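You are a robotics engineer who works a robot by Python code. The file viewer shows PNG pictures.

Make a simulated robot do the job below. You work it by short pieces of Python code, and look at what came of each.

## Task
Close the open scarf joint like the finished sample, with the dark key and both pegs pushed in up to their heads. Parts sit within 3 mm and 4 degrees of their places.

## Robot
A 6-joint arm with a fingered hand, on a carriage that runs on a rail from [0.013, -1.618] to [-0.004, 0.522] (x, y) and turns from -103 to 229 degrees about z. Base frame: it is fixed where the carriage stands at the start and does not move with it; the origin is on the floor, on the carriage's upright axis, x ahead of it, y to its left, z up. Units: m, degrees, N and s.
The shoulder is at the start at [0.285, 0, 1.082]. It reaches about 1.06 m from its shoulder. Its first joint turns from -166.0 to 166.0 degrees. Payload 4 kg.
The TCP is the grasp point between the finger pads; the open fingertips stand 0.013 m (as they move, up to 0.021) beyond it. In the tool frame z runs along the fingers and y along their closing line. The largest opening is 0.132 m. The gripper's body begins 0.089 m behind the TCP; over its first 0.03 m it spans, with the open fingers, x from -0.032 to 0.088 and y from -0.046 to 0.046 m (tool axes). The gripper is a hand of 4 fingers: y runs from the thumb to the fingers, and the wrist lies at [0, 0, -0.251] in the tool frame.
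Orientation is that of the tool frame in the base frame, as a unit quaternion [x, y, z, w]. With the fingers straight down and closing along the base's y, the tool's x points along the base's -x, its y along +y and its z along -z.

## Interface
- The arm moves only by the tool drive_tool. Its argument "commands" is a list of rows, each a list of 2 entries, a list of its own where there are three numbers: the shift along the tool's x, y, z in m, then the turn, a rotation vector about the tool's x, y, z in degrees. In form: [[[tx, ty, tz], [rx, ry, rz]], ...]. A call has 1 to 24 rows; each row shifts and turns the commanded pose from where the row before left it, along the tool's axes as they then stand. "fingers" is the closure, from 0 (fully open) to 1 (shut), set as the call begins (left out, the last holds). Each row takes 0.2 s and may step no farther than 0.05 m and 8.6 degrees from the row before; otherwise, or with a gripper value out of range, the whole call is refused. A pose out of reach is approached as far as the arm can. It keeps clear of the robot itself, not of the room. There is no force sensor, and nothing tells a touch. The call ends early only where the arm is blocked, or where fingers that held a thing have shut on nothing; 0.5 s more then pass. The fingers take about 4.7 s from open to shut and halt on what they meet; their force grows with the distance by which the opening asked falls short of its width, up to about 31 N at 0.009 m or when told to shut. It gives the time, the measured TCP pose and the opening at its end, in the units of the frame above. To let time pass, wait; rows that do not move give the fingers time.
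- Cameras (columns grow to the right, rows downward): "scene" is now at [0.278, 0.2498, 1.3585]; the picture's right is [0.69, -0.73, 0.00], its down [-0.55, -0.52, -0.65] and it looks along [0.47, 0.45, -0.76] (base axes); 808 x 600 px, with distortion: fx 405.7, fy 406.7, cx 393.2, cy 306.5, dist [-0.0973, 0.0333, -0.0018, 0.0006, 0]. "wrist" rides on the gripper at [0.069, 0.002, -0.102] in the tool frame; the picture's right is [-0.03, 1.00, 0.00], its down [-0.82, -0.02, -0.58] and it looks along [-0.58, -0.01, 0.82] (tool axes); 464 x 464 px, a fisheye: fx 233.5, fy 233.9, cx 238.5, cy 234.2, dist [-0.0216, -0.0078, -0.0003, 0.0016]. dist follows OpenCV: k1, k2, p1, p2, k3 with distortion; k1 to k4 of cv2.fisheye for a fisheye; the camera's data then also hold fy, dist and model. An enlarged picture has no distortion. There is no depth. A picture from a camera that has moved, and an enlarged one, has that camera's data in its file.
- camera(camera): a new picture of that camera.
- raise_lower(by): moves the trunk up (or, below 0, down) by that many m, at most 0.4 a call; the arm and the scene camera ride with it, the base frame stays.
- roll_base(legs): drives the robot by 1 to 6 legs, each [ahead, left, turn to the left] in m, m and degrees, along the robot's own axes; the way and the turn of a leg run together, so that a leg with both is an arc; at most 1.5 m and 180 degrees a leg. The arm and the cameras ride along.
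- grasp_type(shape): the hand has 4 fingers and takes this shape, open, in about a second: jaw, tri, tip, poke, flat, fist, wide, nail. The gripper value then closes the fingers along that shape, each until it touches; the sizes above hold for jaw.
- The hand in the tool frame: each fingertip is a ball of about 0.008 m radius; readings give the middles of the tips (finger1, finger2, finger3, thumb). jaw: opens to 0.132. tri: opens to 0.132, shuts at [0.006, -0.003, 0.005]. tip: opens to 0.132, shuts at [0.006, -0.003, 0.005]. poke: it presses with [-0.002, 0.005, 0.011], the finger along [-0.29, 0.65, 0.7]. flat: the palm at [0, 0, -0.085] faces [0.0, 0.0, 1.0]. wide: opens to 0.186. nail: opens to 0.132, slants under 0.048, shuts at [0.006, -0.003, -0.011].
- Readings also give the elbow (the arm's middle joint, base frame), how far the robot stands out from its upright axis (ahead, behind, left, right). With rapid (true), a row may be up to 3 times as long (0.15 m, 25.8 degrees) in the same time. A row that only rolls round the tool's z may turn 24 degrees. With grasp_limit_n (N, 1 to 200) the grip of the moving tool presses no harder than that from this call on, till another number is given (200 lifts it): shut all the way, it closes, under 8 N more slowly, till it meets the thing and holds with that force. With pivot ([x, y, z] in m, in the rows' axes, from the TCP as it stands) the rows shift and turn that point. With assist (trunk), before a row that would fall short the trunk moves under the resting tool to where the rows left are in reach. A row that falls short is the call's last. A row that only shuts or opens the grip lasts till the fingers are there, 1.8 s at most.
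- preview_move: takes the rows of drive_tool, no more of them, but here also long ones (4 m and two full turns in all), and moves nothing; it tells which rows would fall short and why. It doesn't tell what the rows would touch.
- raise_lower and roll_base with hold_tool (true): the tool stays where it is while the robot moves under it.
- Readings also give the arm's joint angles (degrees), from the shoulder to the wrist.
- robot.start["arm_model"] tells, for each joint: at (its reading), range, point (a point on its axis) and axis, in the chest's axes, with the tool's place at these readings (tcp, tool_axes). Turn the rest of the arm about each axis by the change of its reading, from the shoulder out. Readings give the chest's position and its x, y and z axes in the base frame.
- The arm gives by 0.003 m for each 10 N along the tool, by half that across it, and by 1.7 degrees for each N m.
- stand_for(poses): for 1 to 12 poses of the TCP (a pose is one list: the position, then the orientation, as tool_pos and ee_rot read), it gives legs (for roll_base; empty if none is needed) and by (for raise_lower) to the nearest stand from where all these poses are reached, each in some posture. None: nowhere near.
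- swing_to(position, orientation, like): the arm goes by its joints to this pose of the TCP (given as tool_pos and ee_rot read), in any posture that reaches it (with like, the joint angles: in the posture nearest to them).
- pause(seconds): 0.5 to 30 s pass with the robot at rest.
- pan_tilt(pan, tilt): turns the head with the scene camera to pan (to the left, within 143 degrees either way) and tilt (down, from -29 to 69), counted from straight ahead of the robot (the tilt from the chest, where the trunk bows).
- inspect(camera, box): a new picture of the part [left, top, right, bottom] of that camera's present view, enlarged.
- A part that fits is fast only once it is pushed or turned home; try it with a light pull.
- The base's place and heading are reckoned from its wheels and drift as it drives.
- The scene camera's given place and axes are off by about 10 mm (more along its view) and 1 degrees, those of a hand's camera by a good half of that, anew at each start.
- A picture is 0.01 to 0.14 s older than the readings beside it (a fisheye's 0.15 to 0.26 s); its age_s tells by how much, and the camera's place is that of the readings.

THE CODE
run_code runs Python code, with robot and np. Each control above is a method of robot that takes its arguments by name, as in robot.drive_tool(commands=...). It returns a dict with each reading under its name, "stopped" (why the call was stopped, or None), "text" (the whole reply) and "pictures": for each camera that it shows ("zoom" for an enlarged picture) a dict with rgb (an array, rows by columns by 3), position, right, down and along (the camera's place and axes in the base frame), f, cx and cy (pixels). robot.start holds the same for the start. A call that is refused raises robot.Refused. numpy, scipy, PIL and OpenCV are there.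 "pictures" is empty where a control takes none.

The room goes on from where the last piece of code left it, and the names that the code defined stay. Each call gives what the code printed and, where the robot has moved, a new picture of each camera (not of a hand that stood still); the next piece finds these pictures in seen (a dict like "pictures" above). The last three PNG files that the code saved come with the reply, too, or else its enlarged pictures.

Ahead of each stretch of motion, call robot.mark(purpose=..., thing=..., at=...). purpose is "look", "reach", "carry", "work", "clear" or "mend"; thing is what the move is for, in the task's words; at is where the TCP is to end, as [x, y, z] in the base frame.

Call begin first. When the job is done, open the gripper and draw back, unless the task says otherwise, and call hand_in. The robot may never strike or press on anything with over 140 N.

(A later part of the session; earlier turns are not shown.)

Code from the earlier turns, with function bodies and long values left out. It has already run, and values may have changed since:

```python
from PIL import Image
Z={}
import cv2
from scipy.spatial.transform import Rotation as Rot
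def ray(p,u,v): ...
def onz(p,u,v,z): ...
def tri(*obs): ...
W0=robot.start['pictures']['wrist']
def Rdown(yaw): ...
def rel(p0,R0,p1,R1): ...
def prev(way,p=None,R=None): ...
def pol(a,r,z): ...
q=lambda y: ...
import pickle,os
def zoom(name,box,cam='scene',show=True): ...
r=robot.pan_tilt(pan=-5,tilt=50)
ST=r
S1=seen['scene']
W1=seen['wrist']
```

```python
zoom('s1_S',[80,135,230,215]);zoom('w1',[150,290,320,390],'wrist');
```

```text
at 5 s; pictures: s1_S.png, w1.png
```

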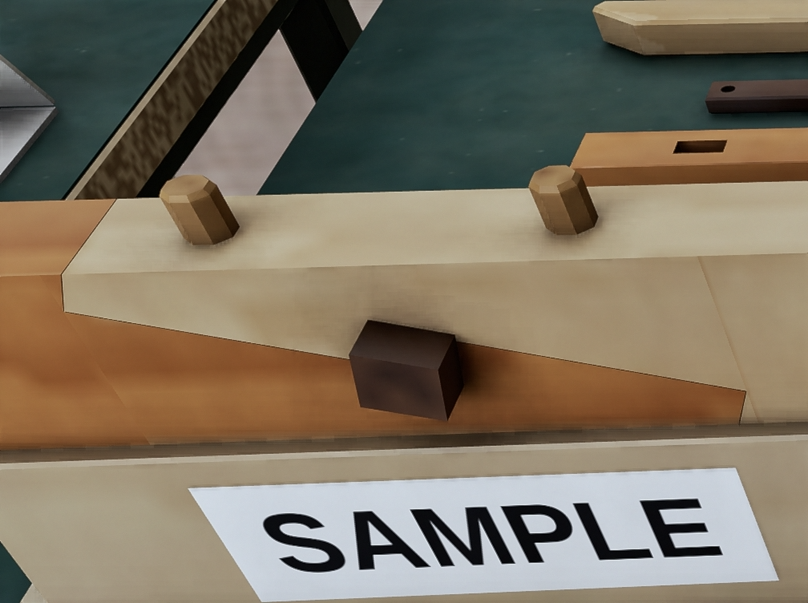

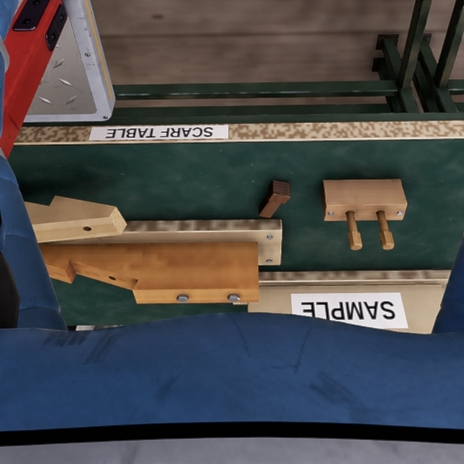

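```python
from scipy.optimize import least_squares
def camT(p): return np.array(p['position'],float),np.c_[p['right'],p['down'],p['along']]
def orth(M):
    U,_,V=np.linalg.svd(M);return U@V
pc0,Rc0=camT(W0);Rc0=orth(Rc0)
Rt0=orth(np.array(robot.start['arm_model']['tool_axes']).T);pt0=np.array([0.285,0,1.082])+robot.start['arm_model']['tcp']
R_tc=Rt0.T@Rc0;p_tc=Rt0.T@(pc0-pt0);print(p_tc,R_tc)
def toolof(p):
    pc,Rc=camT(p);Rt=orth(Rc)@R_tc.T;return pc-Rt@p_tc,Rt
print(toolof(W1),Rot.from_matrix(toolof(W1)[1]).as_quat(),camT(S1))
def projc(p,Xc):
    Xc=np.atleast_2d(Xc);x=Xc[:,0]/Xc[:,2];y=Xc[:,1]/Xc[:,2]
    if p.get('dist') is not None:
        d=p['dist']
        if p['model']=='fisheye':
            r=np.hypot(x,y)+1e-12;t=np.arctan(r);td=t*(1+d[0]*t**2+d[1]*t**4+d[2]*t**6+d[3]*t**8);x,y=x*td/r,y*td/r
        else:
            r2=x*x+y*y;k=1+d[0]*r2+d[1]*r2**2+d[4]*r2**3
            x,y=x*k+2*d[2]*x*y+d[3]*(r2+2*x*x),y*k+d[2]*(r2+2*y*y)+2*d[3]*x*y
    return np.c_[p['f']*x+p['cx'],p.get('fy',p['f'])*y+p['cy']]
P={};PR={}   # values, priors (mean,sigma)
def par(n,v,s): P[n]=float(v);PR[n]=(float(v),s)
for c,sp,sr in(('scene',.008,.8),('wrist',.005,.5)):
    for a in 'xyz': par(c+'_t'+a,0,sp*(1.5 if a=='z' else 1));par(c+'_r'+a,0,sr)
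par('d_x',0,.005);par('d_y',0,.012);par('d_yaw',0,.6)
def Rz(d): a=np.radians(d);c,s=np.cos(a),np.sin(a);return np.array([[c,-s,0],[s,c,0],[0,0,1.]])
def RV(v): return cv2.Rodrigues(np.radians(np.array(v,float)))[0]
def cam(p,Q=None):
    Q=Q or P;c=p['cam']
    if '_T' not in p: pc,Rc=camT(p);p['_T']=(pc,orth(Rc))
    pc,Rc=p['_T']
    pc=pc+Rc@np.array([Q[c+'_t'+a] for a in 'xyz']);Rc=Rc@RV([Q[c+'_r'+a] for a in 'xyz'])
    if p['state']['t']<1: D=Rz(Q['d_yaw']);pc=D@pc+[Q['d_x'],Q['d_y'],0];Rc=D@Rc
    return pc,Rc
def proj(p,X,Q=None):
    pc,Rc=cam(p,Q);return projc(p,(np.atleast_2d(X)-pc)@Rc)
for n,v,s in [('zt',.822,.05),('pl',.02,.02),('W',.05,.02),('H',.065,.02),('Fx',.76,.05),('Fy',.58,.05),('Fyaw',0,5),('Lx',.612,.05),('Ly',.58,.05),('Lyaw',10,5),
  ('Fs_back',.29,.05),('Fs_over',.10,.05),('Fs_root',.11,.05),('Fz_root',.05,.05),('Fs_sb',-.01,.05),('Fz_sb',.025,.05),('Fs_st',-.013,.05),('Fz_st',.04,.05),('Fs_tip',-.11,.05),('Fz_tip',.013,.05),('Fs_tb',-.10,.05),('Fs_h1',.06,.05),('Fs_h2',-.06,.05),
  ('Ls_back',-.32,.05),('Ls_over',-.10,.05),('Ls_root',-.11,.05),('Lz_root',.013,.05),('Ls_sb',.01,.05),('Lz_sb',.04,.05),('Ls_st',.013,.05),('Lz_st',.025,.05),('Ls_tip',.11,.05),('Lz_tip',.05,.05),('Ls_tb',.10,.05),('hs',.06,.05)]: par(n,v,s)
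def local(n,Q):
    o,k,side=n.split('.');a={'n':-Q['W']/2,'f':Q['W']/2,'c':0}[side];H=Q['H']
    if k in('h1','h2'):
        s=Q['hs']*(1 if k=='h1' else -1)
        if o!='F': z=H
        elif k=='h1': z=Q['Fz_sb']+(s-Q['Fs_sb'])*(Q['Fz_root']-Q['Fz_sb'])/(Q['Fs_root']-Q['Fs_sb'])
        else: z=Q['Fz_st']+(s-Q['Fs_st'])*(Q['Fz_tip']-Q['Fz_st'])/(Q['Fs_tip']-Q['Fs_st'])
        return np.array([a,s,z])
    b=o[0]
    if k=='bt': return np.array([a,Q[b+'s_back'],H])
    if k=='bb': return np.array([a,Q[b+'s_back'],0])
    z={'over':H if b=='F' else 0,'tb':0 if b=='F' else H}.get(k)
    return np.array([a,Q[b+'s_'+k],Q[b+'z_'+k] if z is None else z])
def frame(o,Q=None):
    Q=Q or P
    if o+'z' in Q: return np.array([Q[o+'x'],Q[o+'y'],Q[o+'z']]),Rz(Q[o+'yaw'])@RV([Q[o+'rx'],Q[o+'ry'],0])
    return np.array([Q[o+'x'],Q[o+'y'],Q['zt']+(0 if o=='L' else Q['pl'])]),Rz(Q[o+'yaw'])
FN={}
def point(n,Q=None):
    Q=Q or P
    if n in FN: return FN[n](Q)
    if n+'_x' in Q: return np.array([Q[n+'_x'],Q[n+'_y'],Q[n+'_z']])
    o=n.split('.')[0];t,R=frame(o,Q);return t+R@local(n,Q)
def free(n,X):
    for a,v in zip('xyz',X): par(n+'_'+a,v,.1)
OBS=[]
def ob(im,sig=1.0,**k): pass
def add(im,d,sig=1.0):
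    for n,uv in d.items(): OBS.append((im,n,np.array(uv,float),sig))
for n,v,s in [('ba',.04,.02),('bs1',.31,.05),('bs2',-.33,.05),('bz',.003,.003),('Bs1',.25,.05),('Bs2',.17,.05),('Bz',.004,.004)]: par(n,v,s)
def inF(v,Q): t,R=frame('F',Q);return t+R@np.array(v)
FN['b1n']=lambda Q:inF([-Q['ba'],Q['bs1'],Q['bz']],Q);FN['b1f']=lambda Q:inF([Q['ba'],Q['bs1'],Q['bz']],Q)
FN['b2n']=lambda Q:inF([-Q['ba'],Q['bs2'],Q['bz']],Q);FN['b2f']=lambda Q:inF([Q['ba'],Q['bs2'],Q['bz']],Q)
FN['B1']=lambda Q:inF([0,Q['Bs1'],Q['H']+Q['Bz']],Q);FN['B2']=lambda Q:inF([0,Q['Bs2'],Q['H']+Q['Bz']],Q)
free('hb1',[.63,1.11,.863]);free('hb2',[.63,1.0,.863]);free('pg1',[.63,1.08,.92]);free('pg2',[.63,1.03,.92]);free('sp1',[.93,1.1,1.]);free('sp2',[.93,1.0,1.])
add('s0_a',{'F.bt.n':(177,142),'F.bb.n':(194,306),'F.bt.f':(276,90),'F.over.n':(576,367),'F.over.f':(676,304),'F.root.n':(560,393),'F.h1.c':(715,453.5),'b1n':(126,298),'B1':(302,145),'B2':(462,232),})
add('s_step',{'F.over.n':(46,68),'F.root.n':(29,97),'F.h1.c':(194.5,161.5),'F.h2.c':(507.5,385),'F.sb.n':(314,345),'F.st.n':(330,313),'F.st.f':(429,236),'F.tip.n':(586,538),'F.tip.f':(680,452),'F.tb.n':(561,558)})
add('s0_b',{'L.tip.n':(55.5,210),'L.tb.n':(69,186),'L.tb.f':(173,93),'L.h1.c':(232.5,191.5),'L.h2.c':(593.5,368),'L.st.n':(326,408),'L.sb.n':(338,380)})
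add('s_loose',{'L.over.n':(311,343),'L.root.n':(319,331)})
add('s0_plate',{'L.bt.n':(329,425),'L.bb.n':(248,538),'L.bt.f':(379,307),'b2n':(453,343),'b2f':(556,193)})
add('s0_pegs',{'hb1':(248.5,210),'hb2':(492,374.5),'pg1':(261,76),'pg2':(372,148)},1.5)
add('s_sample',{'sp1':(291,73),'sp2':(443,134)})
add('s1_F',{'F.over.n':(57,256),'F.over.f':(52,140.5),'F.root.n':(37,292),'F.h1.c':(195.5,256),'F.h2.c':(588.5,274),'F.sb.n':(425,345),'F.sb.f':(407,233),'F.st.n':(443,309),'F.st.f':(423,196.5),'F.tip.n':(748,351),'F.tip.f':(716,241),'F.tb.n':(722,382)})
add('s1_L',{'L.tip.n':(74.5,445.5),'L.tip.f':(41.5,306),'L.tb.n':(97,414),'L.tb.f':(63,274.5),'L.h1.c':(216.5,315),'L.h2.c':(613,236.5),'L.st.n':(396,425),'L.sb.n':(413,394.5),'L.over.n':(725,403)})
add('s1_E',{'L.bt.n':(738.5,375),'L.bb.n':(638,512),'L.bt.f':(643,256.5),'b2n':(591,250),'b2f':(496,86.5)})
add('s1_B',{'F.bt.n':(117,254),'F.bb.n':(176,404),'F.bt.f':(140,144),'F.over.n':(758,222),'F.over.f':(753.5,116.5),'F.root.n':(739,255),'b1n':(105,440),'B1':(256,179),'B2':(514,167.5)})
add('s1_P',{'hb1':(126.5,307.5),'hb2':(630,275),'pg1':(144,171),'pg2':(381,156)},2)
add('s1_S',{'sp1':(185,186),'sp2':(554,175)})
add('w0',{'L.h1.c':(356,224.5),'L.h2.c':(262,233.5),'L.bb.n':(69,194),'L.over.n':(223,178),'L.st.n':(309.5,190),'F.h2.c':(251.5,268.5),'F.h1.c':(335.5,279),'b2f':(70.5,267)})
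add('w1',{'L.h1.c':(87,228.5),'F.h1.c':(112,278),'B2':(182.5,299),'B1':(233.5,298.5),'b1n':(270,237),'b1f':(269,261),'hb2':(331,213),'hb1':(400,213)})
EXTRA=[]
def solve(names=None,obs=None,verbose=True):
    names=list(P) if names is None else names;obs=OBS if obs is None else obs
    ims={}
    for o in obs: ims.setdefault(o[0],[]).append(o)
    def res(x):
        Q=dict(P);Q.update(zip(names,x));out=[];c={}
        for im,os_ in ims.items():
            X=np.array([c[o[1]] if o[1] in c else c.setdefault(o[1],point(o[1],Q)) for o in os_])
            out.append(((proj(Z[im],X,Q)-np.array([o[2] for o in os_]))/np.array([[o[3]] for o in os_])).ravel())
        out+= [np.atleast_1d(e(Q)) for e in EXTRA]
        out.append([(Q[n]-PR[n][0])/PR[n][1] for n in names]);return np.concatenate(out)
    s=least_squares(res,[P[n] for n in names],x_scale=[PR[n][1] for n in names],loss='soft_l1',f_scale=2)
    P.update(zip(names,map(float,s.x)));sd=np.sqrt(np.diag(np.linalg.inv(s.jac.T@s.jac)));global SD;SD=dict(zip(names,sd))
    if verbose:
        for im,os_ in ims.items():
            e=np.array([proj(Z[im],point(o[1]))[0]-o[2] for o in os_]);n=np.linalg.norm(e,axis=1)
            print(im,'rms %.2f'%np.sqrt((n**2).mean()),'mean',e.mean(0).round(1),[(o[1],ee.round(1).tolist()) for o,ee,nn in zip(os_,e,n) if nn>2.5*o[3]])
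def show(names=None): print('; '.join('%s=%.4f(%.4f)'%(n,P[n],SD.get(n,0)) for n in (names or P)))
solve();show()
```

```text
[ 0.069   0.0019 -0.102 ] [[-0.0256 -0.8161 -0.5773]
 [ 0.9997 -0.0215 -0.014 ]
 [-0.001  -0.5775  0.8164]]
(array([-0.0161,  0.8639,  1.1231]), array([[-1.    , -0.0087, -0.0001],
       [-0.0087,  1.    , -0.0014],
       [ 0.0001, -0.0014, -1.    ]])) [-0.0044  1.     -0.0007 -0.    ] (array([0.2952, 0.6766, 1.3577]), array([[-0.08  , -0.7642,  0.64  ],
       [-0.9968,  0.0613, -0.0514],
       [ 0.    , -0.642 , -0.7667]]))
s0_a rms 0.65 mean [ 0.  -0.1] []
s_step rms 0.97 mean [-0.2  0.2] []
s0_b rms 0.54 mean [ 0. -0.] []
s_loose rms 0.31 mean [-0.2 -0.1] []
s0_plate rms 1.00 mean [ 0.2 -0.3] []
s0_pegs rms 0.30 mean [-0.   0.2] []
s_sample rms 0.41 mean [ 0.1 -0.3] []
s1_F rms 0.88 mean [ 0.1 -0.1] []
s1_L rms 0.58 mean [-0.  0.] []
s1_E rms 0.49 mean [-0.   0.1] []
s1_B rms 0.64 mean [-0. -0.] []
s1_P rms 0.48 mean [-0.  -0.1] []
s1_S rms 0.27 mean [0.  0.2] []
w0 rms 0.53 mean [-0.  -0.2] []
w1 rms 0.54 mean [0.  0.2] []
scene_tx=0.0120(0.0020); scene_rx=-0.4862(0.0485); scene_ty=0.0008(0.0043); scene_ry=1.2466(0.2461); scene_tz=-0.0003(0.0047); scene_rz=-0.7149(0.2921); wrist_tx=-0.0029(0.0039); wrist_rx=0.1190(0.2278); wrist_ty=0.0020(0.0043); wrist_ry=0.0734(0.2366); wrist_tz=0.0015(0.0052); wrist_rz=-0.2009(0.2872); d_x=-0.0014(0.0033); d_y=-0.0004(0.0066); d_yaw=-0.0323(0.0409); zt=0.8008(0.0082); pl=0.0197(0.0004); W=0.0498(0.0007); H=0.0694(0.0010); Fx=0.8066(0.0079); Fy=0.5760(0.0045); Fyaw=0.6750(0.3810); Lx=0.6432(0.0058); Ly=0.5704(0.0037); Lyaw=9.6059(0.3810); Fs_back=0.2995(0.0040); Fs_over=0.1033(0.0014); Fs_root=0.1101(0.0015); Fz_root=0.0554(0.0008); Fs_sb=-0.0074(0.0003); Fz_sb=0.0243(0.0005); Fs_st=-0.0116(0.0003); Fz_st=0.0397(0.0006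); Fs_tip=-0.1101(0.0015); Fz_tip=0.0136(0.0004); Fs_tb=-0.1040(0.0014); Fs_h1=0.0600(0.0500); Fs_h2=-0.0600(0.0500); Ls_back=-0.3298(0.0044); Ls_over=-0.1035(0.0014); Ls_root=-0.1077(0.0016); Lz_root=0.0150(0.0011); Ls_sb=0.0070(0.0003); Lz_sb=0.0444(0.0007); Ls_st=0.0113(0.0003); Lz_st=0.0295(0.0006); Ls_tip=0.1097(0.0015); Lz_tip=0.0555(0.0008); Ls_tb=0.1027(0.0014); hs=0.0619(0.0008); ba=0.0418(0.0006); bs1=0.3193(0.0043); bs2=-0.3495(0.0047); bz=0.0022(0.0003); Bs1=0.2593(0.0035); Bs2=0.1794(0.0024); Bz=0.0050(0.0003); hb1_x=0.6511(0.0067); hb1_y=1.0847(0.0059); hb1_z=0.8418(0.0079); hb2_x=0.6523(0.0064); hb2_y=0.9827(0.0048); hb2_z=0.8418(0.0079); pg1_x=0.6515(0.0067); pg1_y=1.0559(0.0056); pg1_z=0.8887(0.0075); pg2_x=0.6521(0.0065); pg2_y=1.0110(0.0051); pg2_z=0.8886(0.0075); sp1_x=0.9806(0.0110); sp1_y=1.0997(0.0072); sp1_z=0.9871(0.0069); sp2_x=0.9825(0.0108); sp2_y=0.9754(0.0061); sp2_z=0.9874(0.0068)
at 5 s; pictures: none, as the robot has not moved
```

```python
from scipy.interpolate import PchipInterpolator,CubicSpline
from scipy.spatial.transform import Slerp
CMD=[toolof(W1)[0],Rdown(180.5)]
LOG=[]
def rows_for(poses):
    p,R=CMD;rows=[]
    for q,R1 in poses: rows.append(rel(p,R,q,R1));p,R=np.array(q,float),R1
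    return rows
def path(way,step=0.04,ang=7.5,ease=True,n=None):
    ps=np.array([CMD[0]]+[w[0] for w in way],float);Rs=Rot.from_matrix([CMD[1]]+[w[1] for w in way])
    da=(Rs[:-1].inv()*Rs[1:]).magnitude()*180/np.pi
    u=np.r_[0,np.cumsum(np.maximum(np.linalg.norm(np.diff(ps,axis=0),axis=1)/step,da/ang)+1e-9)]
    f=PchipInterpolator(u,ps);g=Slerp(u,Rs);n=n or max(1,int(np.ceil(u[-1])))
    while True:
        w=np.ones(n)
        if ease and n>=3: w[0]=w[-1]=0.5
        t=np.minimum(np.cumsum(w)/w.sum()*u[-1],u[-1]);poses=[(f(x),g(x).as_matrix()) for x in t];rows=rows_for(poses)
        if max(np.linalg.norm(r[0]) for r in rows)<=min(step*1.1,0.0495) and max(np.linalg.norm(r[1]) for r in rows)<=min(ang*1.1,8.5): return poses
        n+=1
def drive(poses,quiet=False,**k):
    global ST
    rows=rows_for(poses);r=robot.drive_tool(commands=rows,**k);ST=r
    CMD[0],CMD[1]=np.array(poses[-1][0],float),poses[-1][1]
    e=Rot.from_matrix(Rot.from_quat(r['ee_rot']).as_matrix()@CMD[1].T).as_rotvec(degrees=True)
    LOG.append((CMD[0].copy(),CMD[1].copy(),{a:v for a,v in r.items() if a not in('pictures','text')}))
    print('t',r['t'],'rows',len(rows),'stopped',r['stopped'],'cmd',CMD[0],'err mm',((np.array(r['tool_pos'])-CMD[0])*1e3).round(1),'rot',e.round(2),'w',r['gripper_width'])
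    if not quiet: print(' tips',r['fingertips'],'\n joints',r['joint angles'],'chest',r['chest position'])
    return r
def status(p):
    t,R=toolof(p);print('cam-derived TCP',t,'err mm',((t-CMD[0])*1e3).round(1),'rot',Rot.from_matrix(R@CMD[1].T).as_rotvec(degrees=True).round(2))
sh=np.array(ST['chest position'])
def inL(v,o='L'): t,R=frame(o);return t+R@np.array(v)
gL=inL([0,-0.154,0.045]);print(gL)
way=[(pol(a,r_,z),Rdown(100+80.5*a/128.5)) for a,r_,z in [(118,.47,1.19),(105,.47,1.215),(90,.47,1.22),(75,.47,1.215),(60,.48,1.19),(42,.49,1.13)]]
p1=path(way,step=0.045);print(len(p1))
rest=[(gL+[0,0.12,0.2],Rdown(105)),(gL+[0,0,0.09],Rdown(99.6)),(gL,Rdown(99.6))]
print(robot.preview_move(commands=rows_for(p1+rest))['text'])
work=[((0.66,0.90,0.95),155),((0.66,0.90,0.815),155),((0.70,0.57,0.855),180),((0.70,0.57,1.0),180),((0.652,1.056,0.98),90),((0.652,1.056,0.88),90),((0.652,1.056,0.98),90),((0.806,0.63,0.98),90)]
print(robot.preview_move(commands=rows_for(way+[(q,Rdown(y)) for q,y in work]))['text'])
```

```text
[0.6689 0.4186 0.8458]
17
every row is in reach
fingertips at the last pose, as now bent (base frame): [[0.74, 0.45, 0.841], [0.746, 0.414, 0.841], [0.6, 0.39, 0.841], [0.594, 0.425, 0.841]]
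every row is in reach
fingertips at the last pose, as now bent (base frame): [[0.881, 0.649, 0.976], [0.881, 0.613, 0.976], [0.733, 0.613, 0.976], [0.733, 0.649, 0.976]]
at 5 s; pictures: scene, wrist
```

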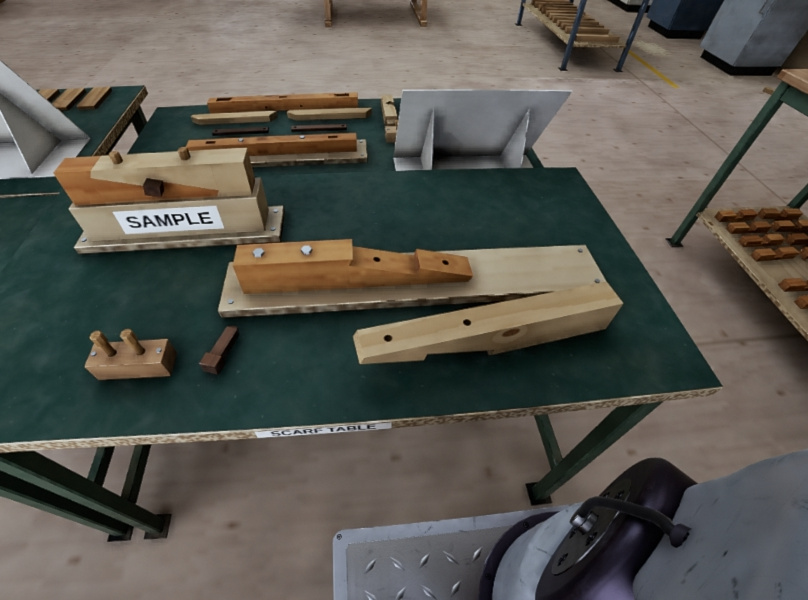

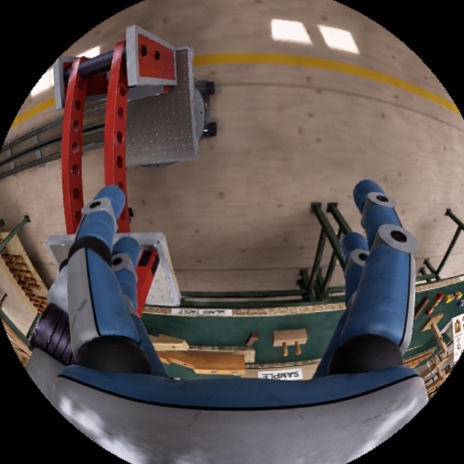

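```python
way=[(pol(a,r_,z),Rdown(100+80.5*a/128.5)) for a,r_,z in [(118,.47,1.19),(105,.47,1.215),(90,.47,1.22),(75,.47,1.21),(60,.475,1.175),(45,.48,1.11),(30,.465,1.04)]]
p1=path(way,step=0.045);t=robot.preview_move(commands=rows_for(p1))['text'];print(len(p1),t)
if t.startswith('every'):
    robot.mark(purpose='reach',thing='loose half of the scarf joint',at=gL.tolist())
    drive(p1)
def snap(name,cam_):
    p=dict(robot.camera(camera=cam_)['pictures'][cam_]);p['cam']=cam_;p['state']={k:v for k,v in ST.items() if k not in('pictures','text')};Z[name]=p;return p
status(snap('W2','wrist'))
```

```text
20 every row is in reach
fingertips at the last pose, as now bent (base frame): [[0.74, 0.78, 1.035], [0.757, 0.748, 1.035], [0.628, 0.677, 1.035], [0.61, 0.709, 1.035]]
t 9.0 rows 20 stopped None cmd [0.6829 0.7272 1.04  ] err mm [ 1.7 -0.  -0.1] rot [ 0.14 -0.22  0.12] w 0.1317
 tips [[0.0181, 0.0746, 0.0046], [-0.0181, 0.0736, 0.0055], [-0.0181, -0.0742, 0.0045], [0.0174, -0.0745, 0.0048]] 
 joints [-29.5, 13.8, 0.0, 113.0, 0.2, 52.9, 0.9] chest [0.281, 0.4949, 1.0822]
cam-derived TCP [0.6846 0.726  1.0396] err mm [ 1.7 -1.2 -0.4] rot [ 0.2  -0.16  0.13]
at 9 s; pictures: scene, wrist
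```

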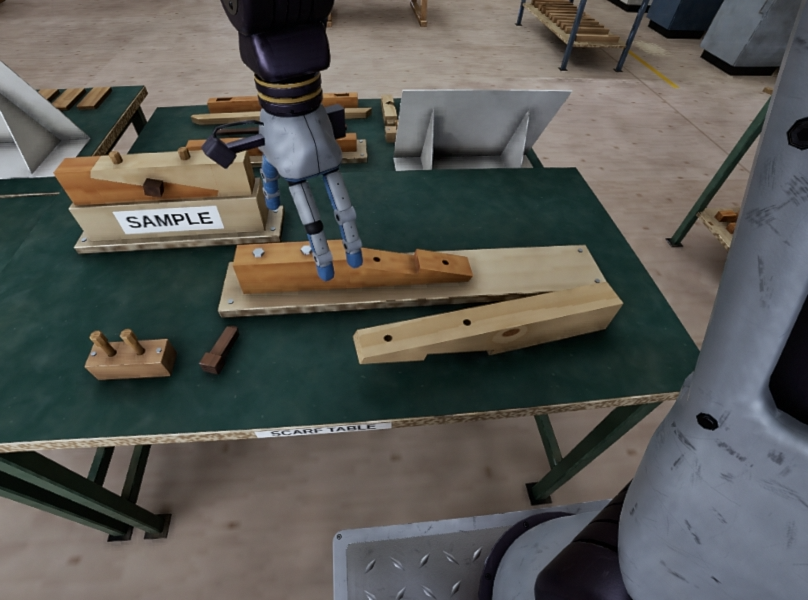

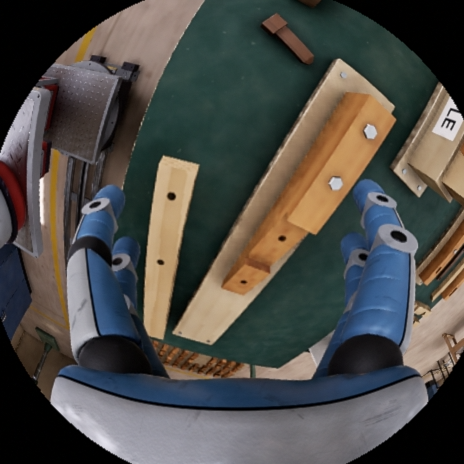

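```python
snap('S2','scene');print(camT(Z['S2']))
zoom('w2a',[135,140,325,350],'wrist');zoom('w2b',[270,50,410,240],'wrist');zoom('s2_h',[235,150,395,290]);
for im,ns in(('w2a',['L.h1.c','L.h2.c','F.h1.c','F.h2.c','b2n','b2f','F.over.f','F.tip.n','F.tip.f']),('w2b',['B1','B2','b1n','F.over.f','F.bt.f','F.h1.c'])):
    print(im,{n:proj(Z[im],point(n))[0].round(1).tolist() for n in ns})
t,R=toolof(Z['W2']);print(proj(Z['s2_h'],t+np.array(ST['fingertips'])@R.T))
```

```text
(array([0.2952, 0.6766, 1.3578]), array([[-0.0801, -0.7642,  0.64  ],
       [-0.9968,  0.0614, -0.0514],
       [ 0.    , -0.642 , -0.7667]]))
w2a {'L.h1.c': [122.7, 125.4], 'L.h2.c': [100.6, 256.9], 'F.h1.c': [340.8, 209.0], 'F.h2.c': [266.2, 292.7], 'b2n': [134.9, 406.4], 'b2f': [193.9, 421.6], 'F.over.f': [409.9, 201.5], 'F.tip.n': [222.2, 305.3], 'F.tip.f': [265.3, 319.9]}
w2b {'B1': [220.3, 284.0], 'B2': [142.6, 379.8], 'b1n': [190.4, 166.3], 'F.over.f': [107.3, 452.9], 'F.bt.f': [290.1, 242.1], 'F.h1.c': [59.5, 458.1]}
[[225.1801 233.7707]
 [335.3211 201.1048]
 [571.4916 477.3716]
 [454.7587 529.2653]]
at 9 s; pictures: w2a.png, w2b.png, s2_h.png
```

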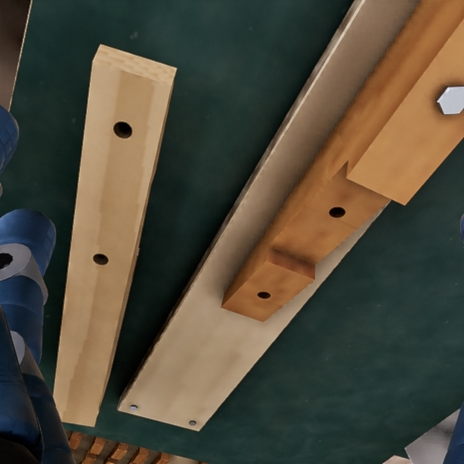

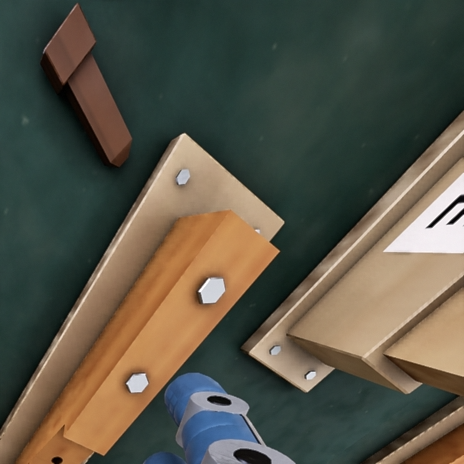

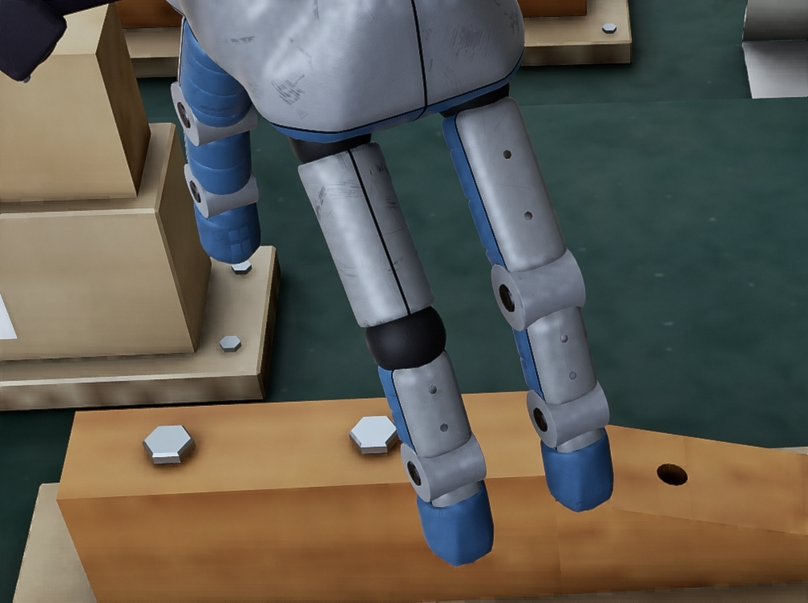

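```python
add('w2a',{'L.h1.c':(122.5,129.5),'L.h2.c':(100.5,259.5),'F.h1.c':(337,212),'F.h2.c':(264,295),'b2n':(134.5,407),'b2f':(192.5,422.5),'F.over.f':(405,205.5),'F.over.n':(347,178),'F.tip.n':(221,307),'F.tip.f':(263.5,321.5),'L.tip.n':(100,44),'L.tip.f':(177,68)},0.7)
add('w2b',{'B1':(212.5,290.5),'B2':(138,383),'b1n':(184,177),'F.over.f':(104,455.5),'F.bt.f':(280.5,251),'F.h1.c':(57,460.5)},0.7)
def addtips(im,wname,d,sig):
    t,R=toolof(Z[wname]);ft=np.array(Z[im]['state']['fingertips'])
    for i,uv in d.items():
        n='tip%d@%s'%(i,im);FN[n]=(lambda X:(lambda Q:X))(t+R@ft[i]);add(im,{n:uv},sig)
addtips('s2_h','W2',{0:(230,237),2:(580,481),3:(459,533)},4)
addtips('W2','W2',{0:(368,194),1:(353,245),2:(126,249),3:(111,199)},2)
solve();show([n for n in P if n[:5] in('scene','wrist')]+['zt','pl','W','H','Fx','Fy','Fyaw','Lx','Ly','Lyaw','Fs_back','Ls_back','hs'])
```

```text
s0_a rms 0.68 mean [-0.  -0.1] []
s_step rms 0.99 mean [-0.2  0.2] []
s0_b rms 0.62 mean [-0.  -0.2] []
s_loose rms 0.37 mean [-0.2 -0.2] []
s0_plate rms 1.01 mean [ 0.3 -0.2] []
s0_pegs rms 0.31 mean [0.1 0.2] []
s_sample rms 0.24 mean [ 0.1 -0.1] []
s1_F rms 0.92 mean [ 0.2 -0.1] []
s1_L rms 0.60 mean [0.  0.1] []
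s1_E rms 0.57 mean [-0.2  0.1] []
s1_B rms 0.69 mean [ 0.1 -0. ] []
s1_P rms 0.54 mean [-0.1  0.2] []
s1_S rms 0.16 mean [0.  0.1] []
w0 rms 0.77 mean [-0.5 -0.1] []
w1 rms 0.93 mean [0.4 0.6] []
w2a rms 0.43 mean [ 0.  -0.1] []
w2b rms 0.56 mean [ 0.1 -0. ] []
s2_h rms 7.17 mean [-6.8  0.5] []
W2 rms 2.24 mean [-0.7  1. ] []
scene_tx=0.0099(0.0009); scene_rx=-0.4775(0.0426); scene_ty=0.0002(0.0007); scene_ry=1.5147(0.0671); scene_tz=-0.0014(0.0012); scene_rz=-0.4521(0.0663); wrist_tx=0.0002(0.0008); wrist_rx=0.2466(0.0464); wrist_ty=0.0016(0.0006); wrist_ry=-0.0775(0.0735); wrist_tz=-0.0033(0.0009); wrist_rz=0.0386(0.0806); zt=0.8000(0.0012); pl=0.0199(0.0003); W=0.0500(0.0002); H=0.0697(0.0003); Fx=0.8079(0.0009); Fy=0.5741(0.0008); Fyaw=0.3363(0.0853); Lx=0.6439(0.0006); Ly=0.5696(0.0007); Lyaw=9.2531(0.0890); Fs_back=0.3006(0.0008); Ls_back=-0.3312(0.0008); hs=0.0621(0.0002)
at 9 s; pictures: none, as the robot has not moved
```

```python
gL=inL([0,-0.154,0.050]);yL=90+P['Lyaw']
robot.mark(purpose='reach',thing='loose half of the scarf joint',at=gL.tolist())
p2=path([(inL([0.012,-0.03,0.175]),Rdown(yL+7)),(inL([0,-0.135,0.115]),Rdown(yL)),(gL,Rdown(yL))],step=0.035)
drive(p2,fingers=0.33)
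status(snap('W3','wrist'))
```

```text
t 12.0 rows 13 stopped None cmd [0.6687 0.4176 0.85  ] err mm [2.  0.6 1.1] rot [-0.07 -0.09 -0.01] w 0.0875
 tips [[0.019, 0.0527, 0.0044], [-0.0178, 0.0515, 0.0047], [-0.017, -0.0524, 0.0043], [0.018, -0.0531, 0.0047]] 
 joints [11.4, 27.1, 0.0, 132.6, -0.1, 20.2, -20.1] chest [0.2811, 0.4948, 1.0822]
cam-derived TCP [0.6705 0.4179 0.8505] err mm [1.8 0.2 0.5] rot [-0.07 -0.07  0.06]
at 12 s; pictures: scene, wrist
```

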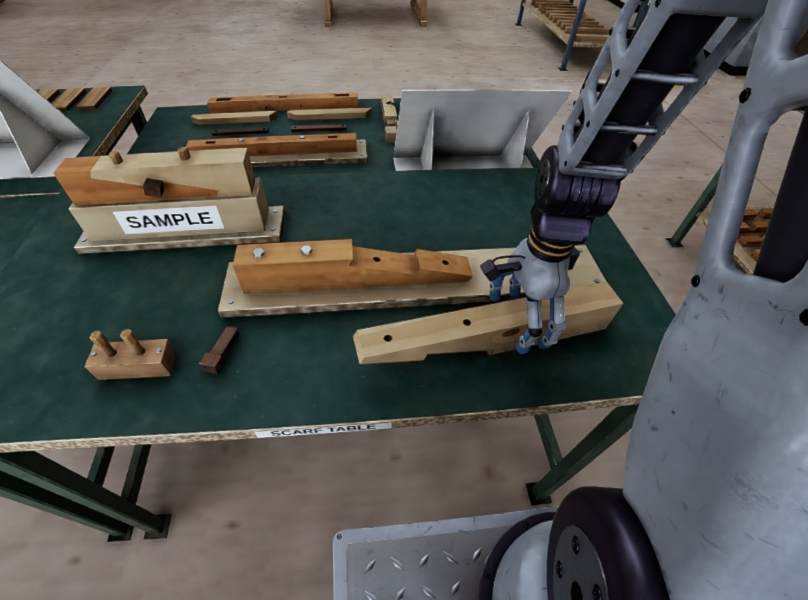

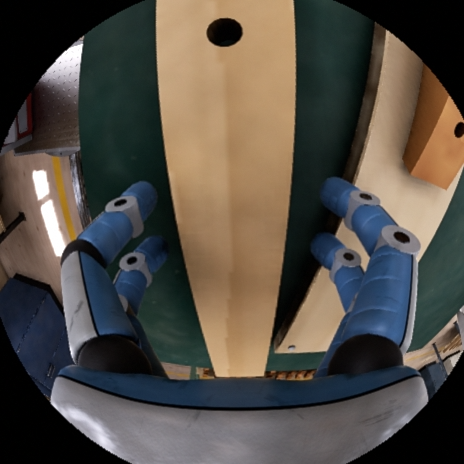

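```python
from scipy.ndimage import map_coordinates,gaussian_filter1d
CMD[0]=CMD[0]+[0.0017,0,0]
def edge(im,A,B,n=12,w=5,t0=0.08,t1=0.92,thr=4):
    p=Z[im];img=p['rgb'].astype(float);h,wd=img.shape[:2];out=[]
    for t in np.linspace(t0,t1,n):
        u=proj(p,[A+(B-A)*t,A+(B-A)*(t+1e-3)]);d=u[1]-u[0];d/=np.linalg.norm(d);nn=np.array([-d[1],d[0]]);c=u[0]
        if not(w+3<c[0]<wd-w-3 and w+3<c[1]<h-w-3): continue
        s=np.arange(-w-1,w+1.01,.25);pts=c+s[:,None,None]*nn+np.arange(-2,2.1,1)[None,:,None]*d
        v=np.stack([map_coordinates(img[...,k],[pts[...,1],pts[...,0]],order=1).mean(1) for k in range(3)],1)
        g=np.linalg.norm(gaussian_filter1d(v,3,axis=0,order=1),axis=1)*4;g[:4]=0;g[-4:]=0;i=g.argmax()
        if g[i]>thr and 4<i<len(s)-5: out.append(c+nn*(s[i]+.25*.5*(g[i-1]-g[i+1])/(g[i-1]-2*g[i]+g[i+1])))
    return np.array(out)
def raysc(p,uv):
    pc,Rc=camT(p);return np.array([np.linalg.solve(Rc,ray(p,*u)[1]) for u in uv])
def edgeres(im,a,b,sig=0.7,**k):
    uv=edge(im,point(a),point(b),**k)
    if len(uv)==0: print('no edge',im,a,b);return lambda Q:np.zeros(0)
    p=Z[im];D=raysc(p,uv)
    def f(Q):
        pc,Rc=cam(p,Q);n=np.cross((point(a,Q)-pc)@Rc,(point(b,Q)-pc)@Rc);n/=np.linalg.norm(n);return D@n*p['f']/sig
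    f.info=(im,a,b,uv,sig);return f
def blob(im,uv,r):
    g=Z[im]['rgb'].astype(float).mean(2);u,v=int(round(uv[0])),int(round(uv[1]));x0,y0=max(u-r,0),max(v-r,0)
    c=cv2.resize(g[y0:v+r+1,x0:u+r+1],None,fx=4,fy=4,interpolation=cv2.INTER_CUBIC);th=0.6*np.percentile(c,80)+0.4*c.min()
    n,l,s,ce=cv2.connectedComponentsWithStats((c<th).astype(np.uint8));i=l[np.unravel_index(c.argmin(),c.shape)]
    return (ce[i]+.5)/4-.5+[x0,y0]
def overlay(im,segs,name='ov',scale=1,pts=(),crop=None):
    p=Z[im];img=cv2.resize(p['rgb'],None,fx=scale,fy=scale,interpolation=cv2.INTER_CUBIC).copy()
    for s in segs:
        A,B=[point(x) if isinstance(x,str) else np.array(x) for x in s[:2]]
        u=(proj(p,A+np.linspace(0,1,20)[:,None]*(B-A))+.5)*scale-.5
        cv2.polylines(img,[np.round(u*16).astype(np.int32)],False,s[2] if len(s)>2 else (0,255,255),1,cv2.LINE_AA,4)
    for X in pts:
        u=(proj(p,point(X) if isinstance(X,str) else X)[0]+.5)*scale-.5;cv2.circle(img,tuple(np.round(u*16).astype(int).tolist()),32,(255,0,0),-1,cv2.LINE_AA,4)
    if crop: img=img[crop[1]*scale:crop[3]*scale,crop[0]*scale:crop[2]*scale]
    Image.fromarray(img).save(name+'.png')
def wire(o):
    ks=['bt','over','root','sb','st','tip','tb','bb'] if o=='F' else ['bb','over','root','sb','st','tip','tb','bt']
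    return [('%s.%s.%s'%(o,ks[i],s),'%s.%s.%s'%(o,ks[(i+1)%8],s)) for i in range(8) for s in 'nf']+[('%s.%s.n'%(o,k),'%s.%s.f'%(o,k)) for k in ks]
u=proj(Z['W3'],point('L.h2.c'))[0];b=blob('W3',u,26);print(u,b)
add('W3',{'L.h2.c':b},0.6)
es=[edgeres('W3','L.tb.n','L.bt.n',t0=0.36,t1=0.8),edgeres('W3','L.tb.f','L.bt.f',t0=0.36,t1=0.8),edgeres('W3','F.tip.n','F.tip.f',n=4)]
for e in es: print(e(P)*0.7)
EXTRA+=es
KEYS=[n for n in P if n[:5] in('scene','wrist')]+['zt','pl','W','H','Fx','Fy','Fyaw','Lx','Ly','Lyaw','Fs_back','Ls_back','hs']
solve();show(KEYS)
for e in es: print(e(P)*0.7)
overlay('W3',wire('L')+wire('F'),scale=2)
t,R=toolof(Z['W3']);tl,Rl=frame('L');print('tcp in L',Rl.T@(t-tl))
```

```text
[225.5678  36.7073] [224.1827  31.9311]
[0.2279 0.3193 0.4894 0.7586 0.9213 0.8357 0.9889 0.9794 1.0103 0.9872 1.1676 1.0834]
[1.948  2.0497 2.3395 2.3812 2.3181 2.1627 2.2475 2.0372 1.9627 1.5864 1.6977 1.6126]
[-3.6263 -3.3119 -3.1264 -2.9631]
s0_a rms 0.73 mean [-0.  -0.1] []
s_step rms 0.95 mean [-0.2  0.1] []
s0_b rms 0.62 mean [ 0. -0.] []
s_loose rms 0.24 mean [-0.1 -0.1] []
s0_plate rms 0.94 mean [ 0.2 -0.1] []
s0_pegs rms 0.51 mean [0.1 0.4] []
s_sample rms 0.38 mean [ 0.1 -0.3] []
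s1_F rms 0.97 mean [ 0.  -0.2] []
s1_L rms 0.69 mean [0.1 0.1] []
s1_E rms 0.69 mean [-0.1  0.2] []
s1_B rms 0.74 mean [ 0. -0.] []
s1_P rms 0.68 mean [-0.3  0. ] []
s1_S rms 0.25 mean [0.  0.2] []
w0 rms 0.57 mean [0.1 0. ] []
w1 rms 1.69 mean [0.4 1.5] [('hb2', [0.0, 2.5])]
w2a rms 0.89 mean [-0.1 -0.7] []
w2b rms 0.56 mean [-0.1 -0.1] []
s2_h rms 6.69 mean [-6.   0.9] []
W2 rms 2.92 mean [-2.4  0.4] []
W3 rms 0.50 mean [-0.2  0.4] []
scene_tx=0.0080(0.0007); scene_rx=-0.5089(0.0421); scene_ty=-0.0004(0.0006); scene_ry=1.6205(0.0601); scene_tz=0.0018(0.0009); scene_rz=-0.2857(0.0561); wrist_tx=0.0016(0.0007); wrist_rx=0.3139(0.0349); wrist_ty=0.0020(0.0005); wrist_ry=-0.1215(0.0516); wrist_tz=-0.0021(0.0009); wrist_rz=0.1318(0.0805); zt=0.7992(0.0010); pl=0.0197(0.0003); W=0.0497(0.0001); H=0.0696(0.0002); Fx=0.8087(0.0008); Fy=0.5745(0.0007); Fyaw=0.1231(0.0728); Lx=0.6450(0.0007); Ly=0.5705(0.0006); Lyaw=9.0309(0.0707); Fs_back=0.2999(0.0004); Ls_back=-0.3302(0.0005); hs=0.0619(0.0001)
[-0.4464 -0.4897 -0.4338 -0.2445 -0.1246 -0.2222 -0.0606 -0.0501  0.0058  0.0094  0.216   0.1565]
[0.2396 0.1816 0.3703 0.3846 0.3602 0.2873 0.475  0.3717 0.3994 0.1165 0.3111 0.2999]
[-1.161  -1.0145 -0.9848 -0.965 ]
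tcp in L [ 0.0013 -0.1548  0.0513]
at 12 s; pictures: ov.png
```

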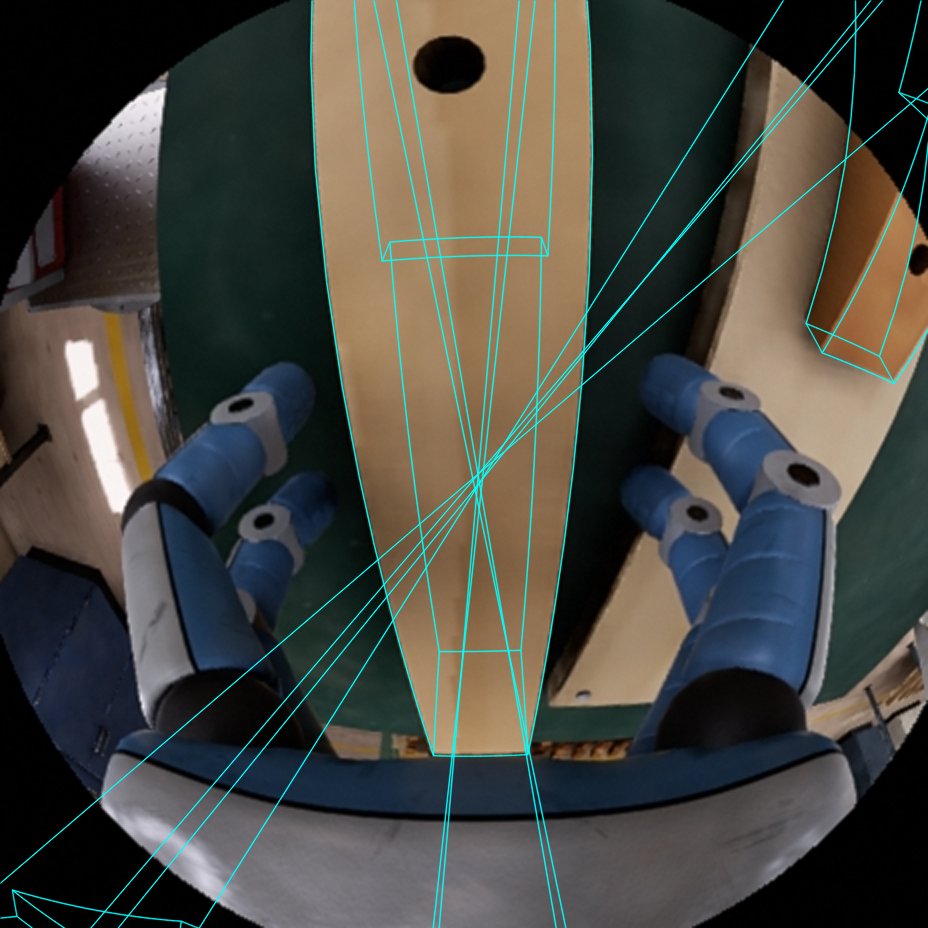

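```python
robot.mark(purpose='reach',thing='loose half of the scarf joint',at=CMD[0].tolist())
hold=lambda n:[(CMD[0].copy(),CMD[1].copy())]*n
drive(hold(2),fingers=1.0)
status(snap('W4','wrist'))
print(blob('W4',(224,32),26))
```

```text
t 15.2 rows 2 stopped None cmd [0.6704 0.4176 0.85  ] err mm [0.3 2.1 0.7] rot [-0.14 -0.34  0.24] w 0.0452
 tips [[0.0173, 0.0272, 0.0048], [-0.0179, 0.0279, 0.0049], [-0.0178, -0.0313, 0.005], [0.0175, -0.031, 0.0055]] 
 joints [11.4, 27.1, 0.0, 132.5, -0.1, 20.1, -20.2] chest [0.2811, 0.4948, 1.0821]
cam-derived TCP [0.6716 0.4186 0.8508] err mm [1.2 0.9 0.8] rot [-0.14 -0.11  0.15]
[228.0738  30.1216]
at 15 s; pictures: scene, wrist
```

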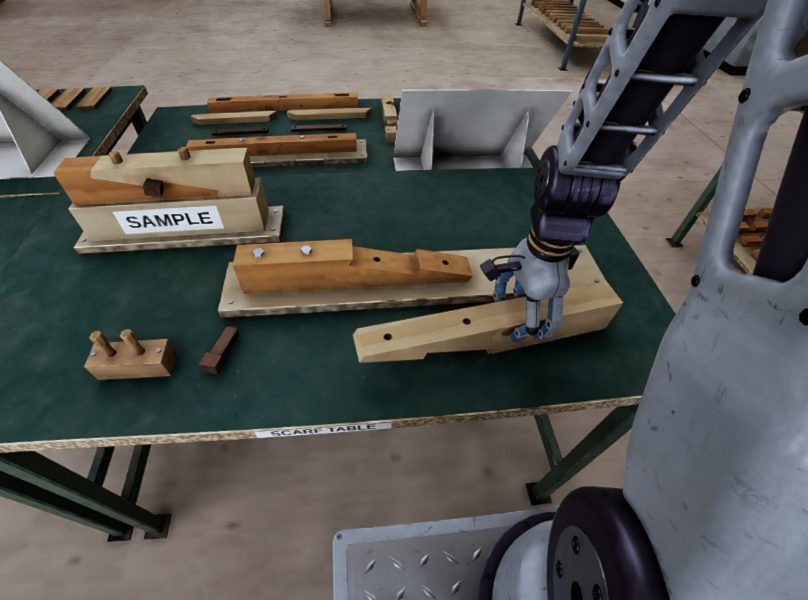

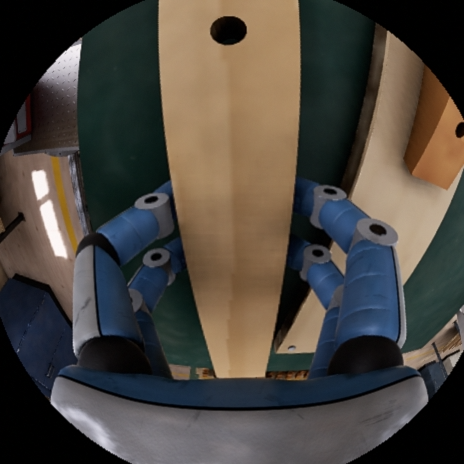

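```python
tgt=inL([0,-0.154-0.014,0.05],'F')
robot.mark(purpose='carry',thing='loose half of the scarf joint',at=tgt.tolist())
c0=CMD[0].copy()
drive(path([(c0+[0,0,0.03],CMD[1]),(c0+[0.03,-0.003,0.065],Rdown(yL-2))],step=0.018))
status(snap('W5','wrist'));print(blob('W5',(226,32),28))
zoom('s5_L',[340,235,500,355]);zoom('s5_E',[520,220,660,325]);
```

```text
t 17.4 rows 6 stopped None cmd [0.7004 0.4146 0.915 ] err mm [-1.7  1.4 -0.8] rot [-0.32 -0.02  0.29] w 0.0452
 tips [[0.0173, 0.0272, 0.0048], [-0.0179, 0.0279, 0.0049], [-0.0178, -0.0313, 0.005], [0.0175, -0.031, 0.0055]] 
 joints [10.9, 21.2, 0.0, 126.5, -0.2, 32.2, -17.7] chest [0.2812, 0.4948, 1.0821]
cam-derived TCP [0.6988 0.4155 0.9145] err mm [-1.6  0.9 -0.5] rot [-0.19  0.15  0.16]
[228.5177  30.0853]
at 17 s; pictures: scene, wrist, s5_L.png, s5_E.png
```

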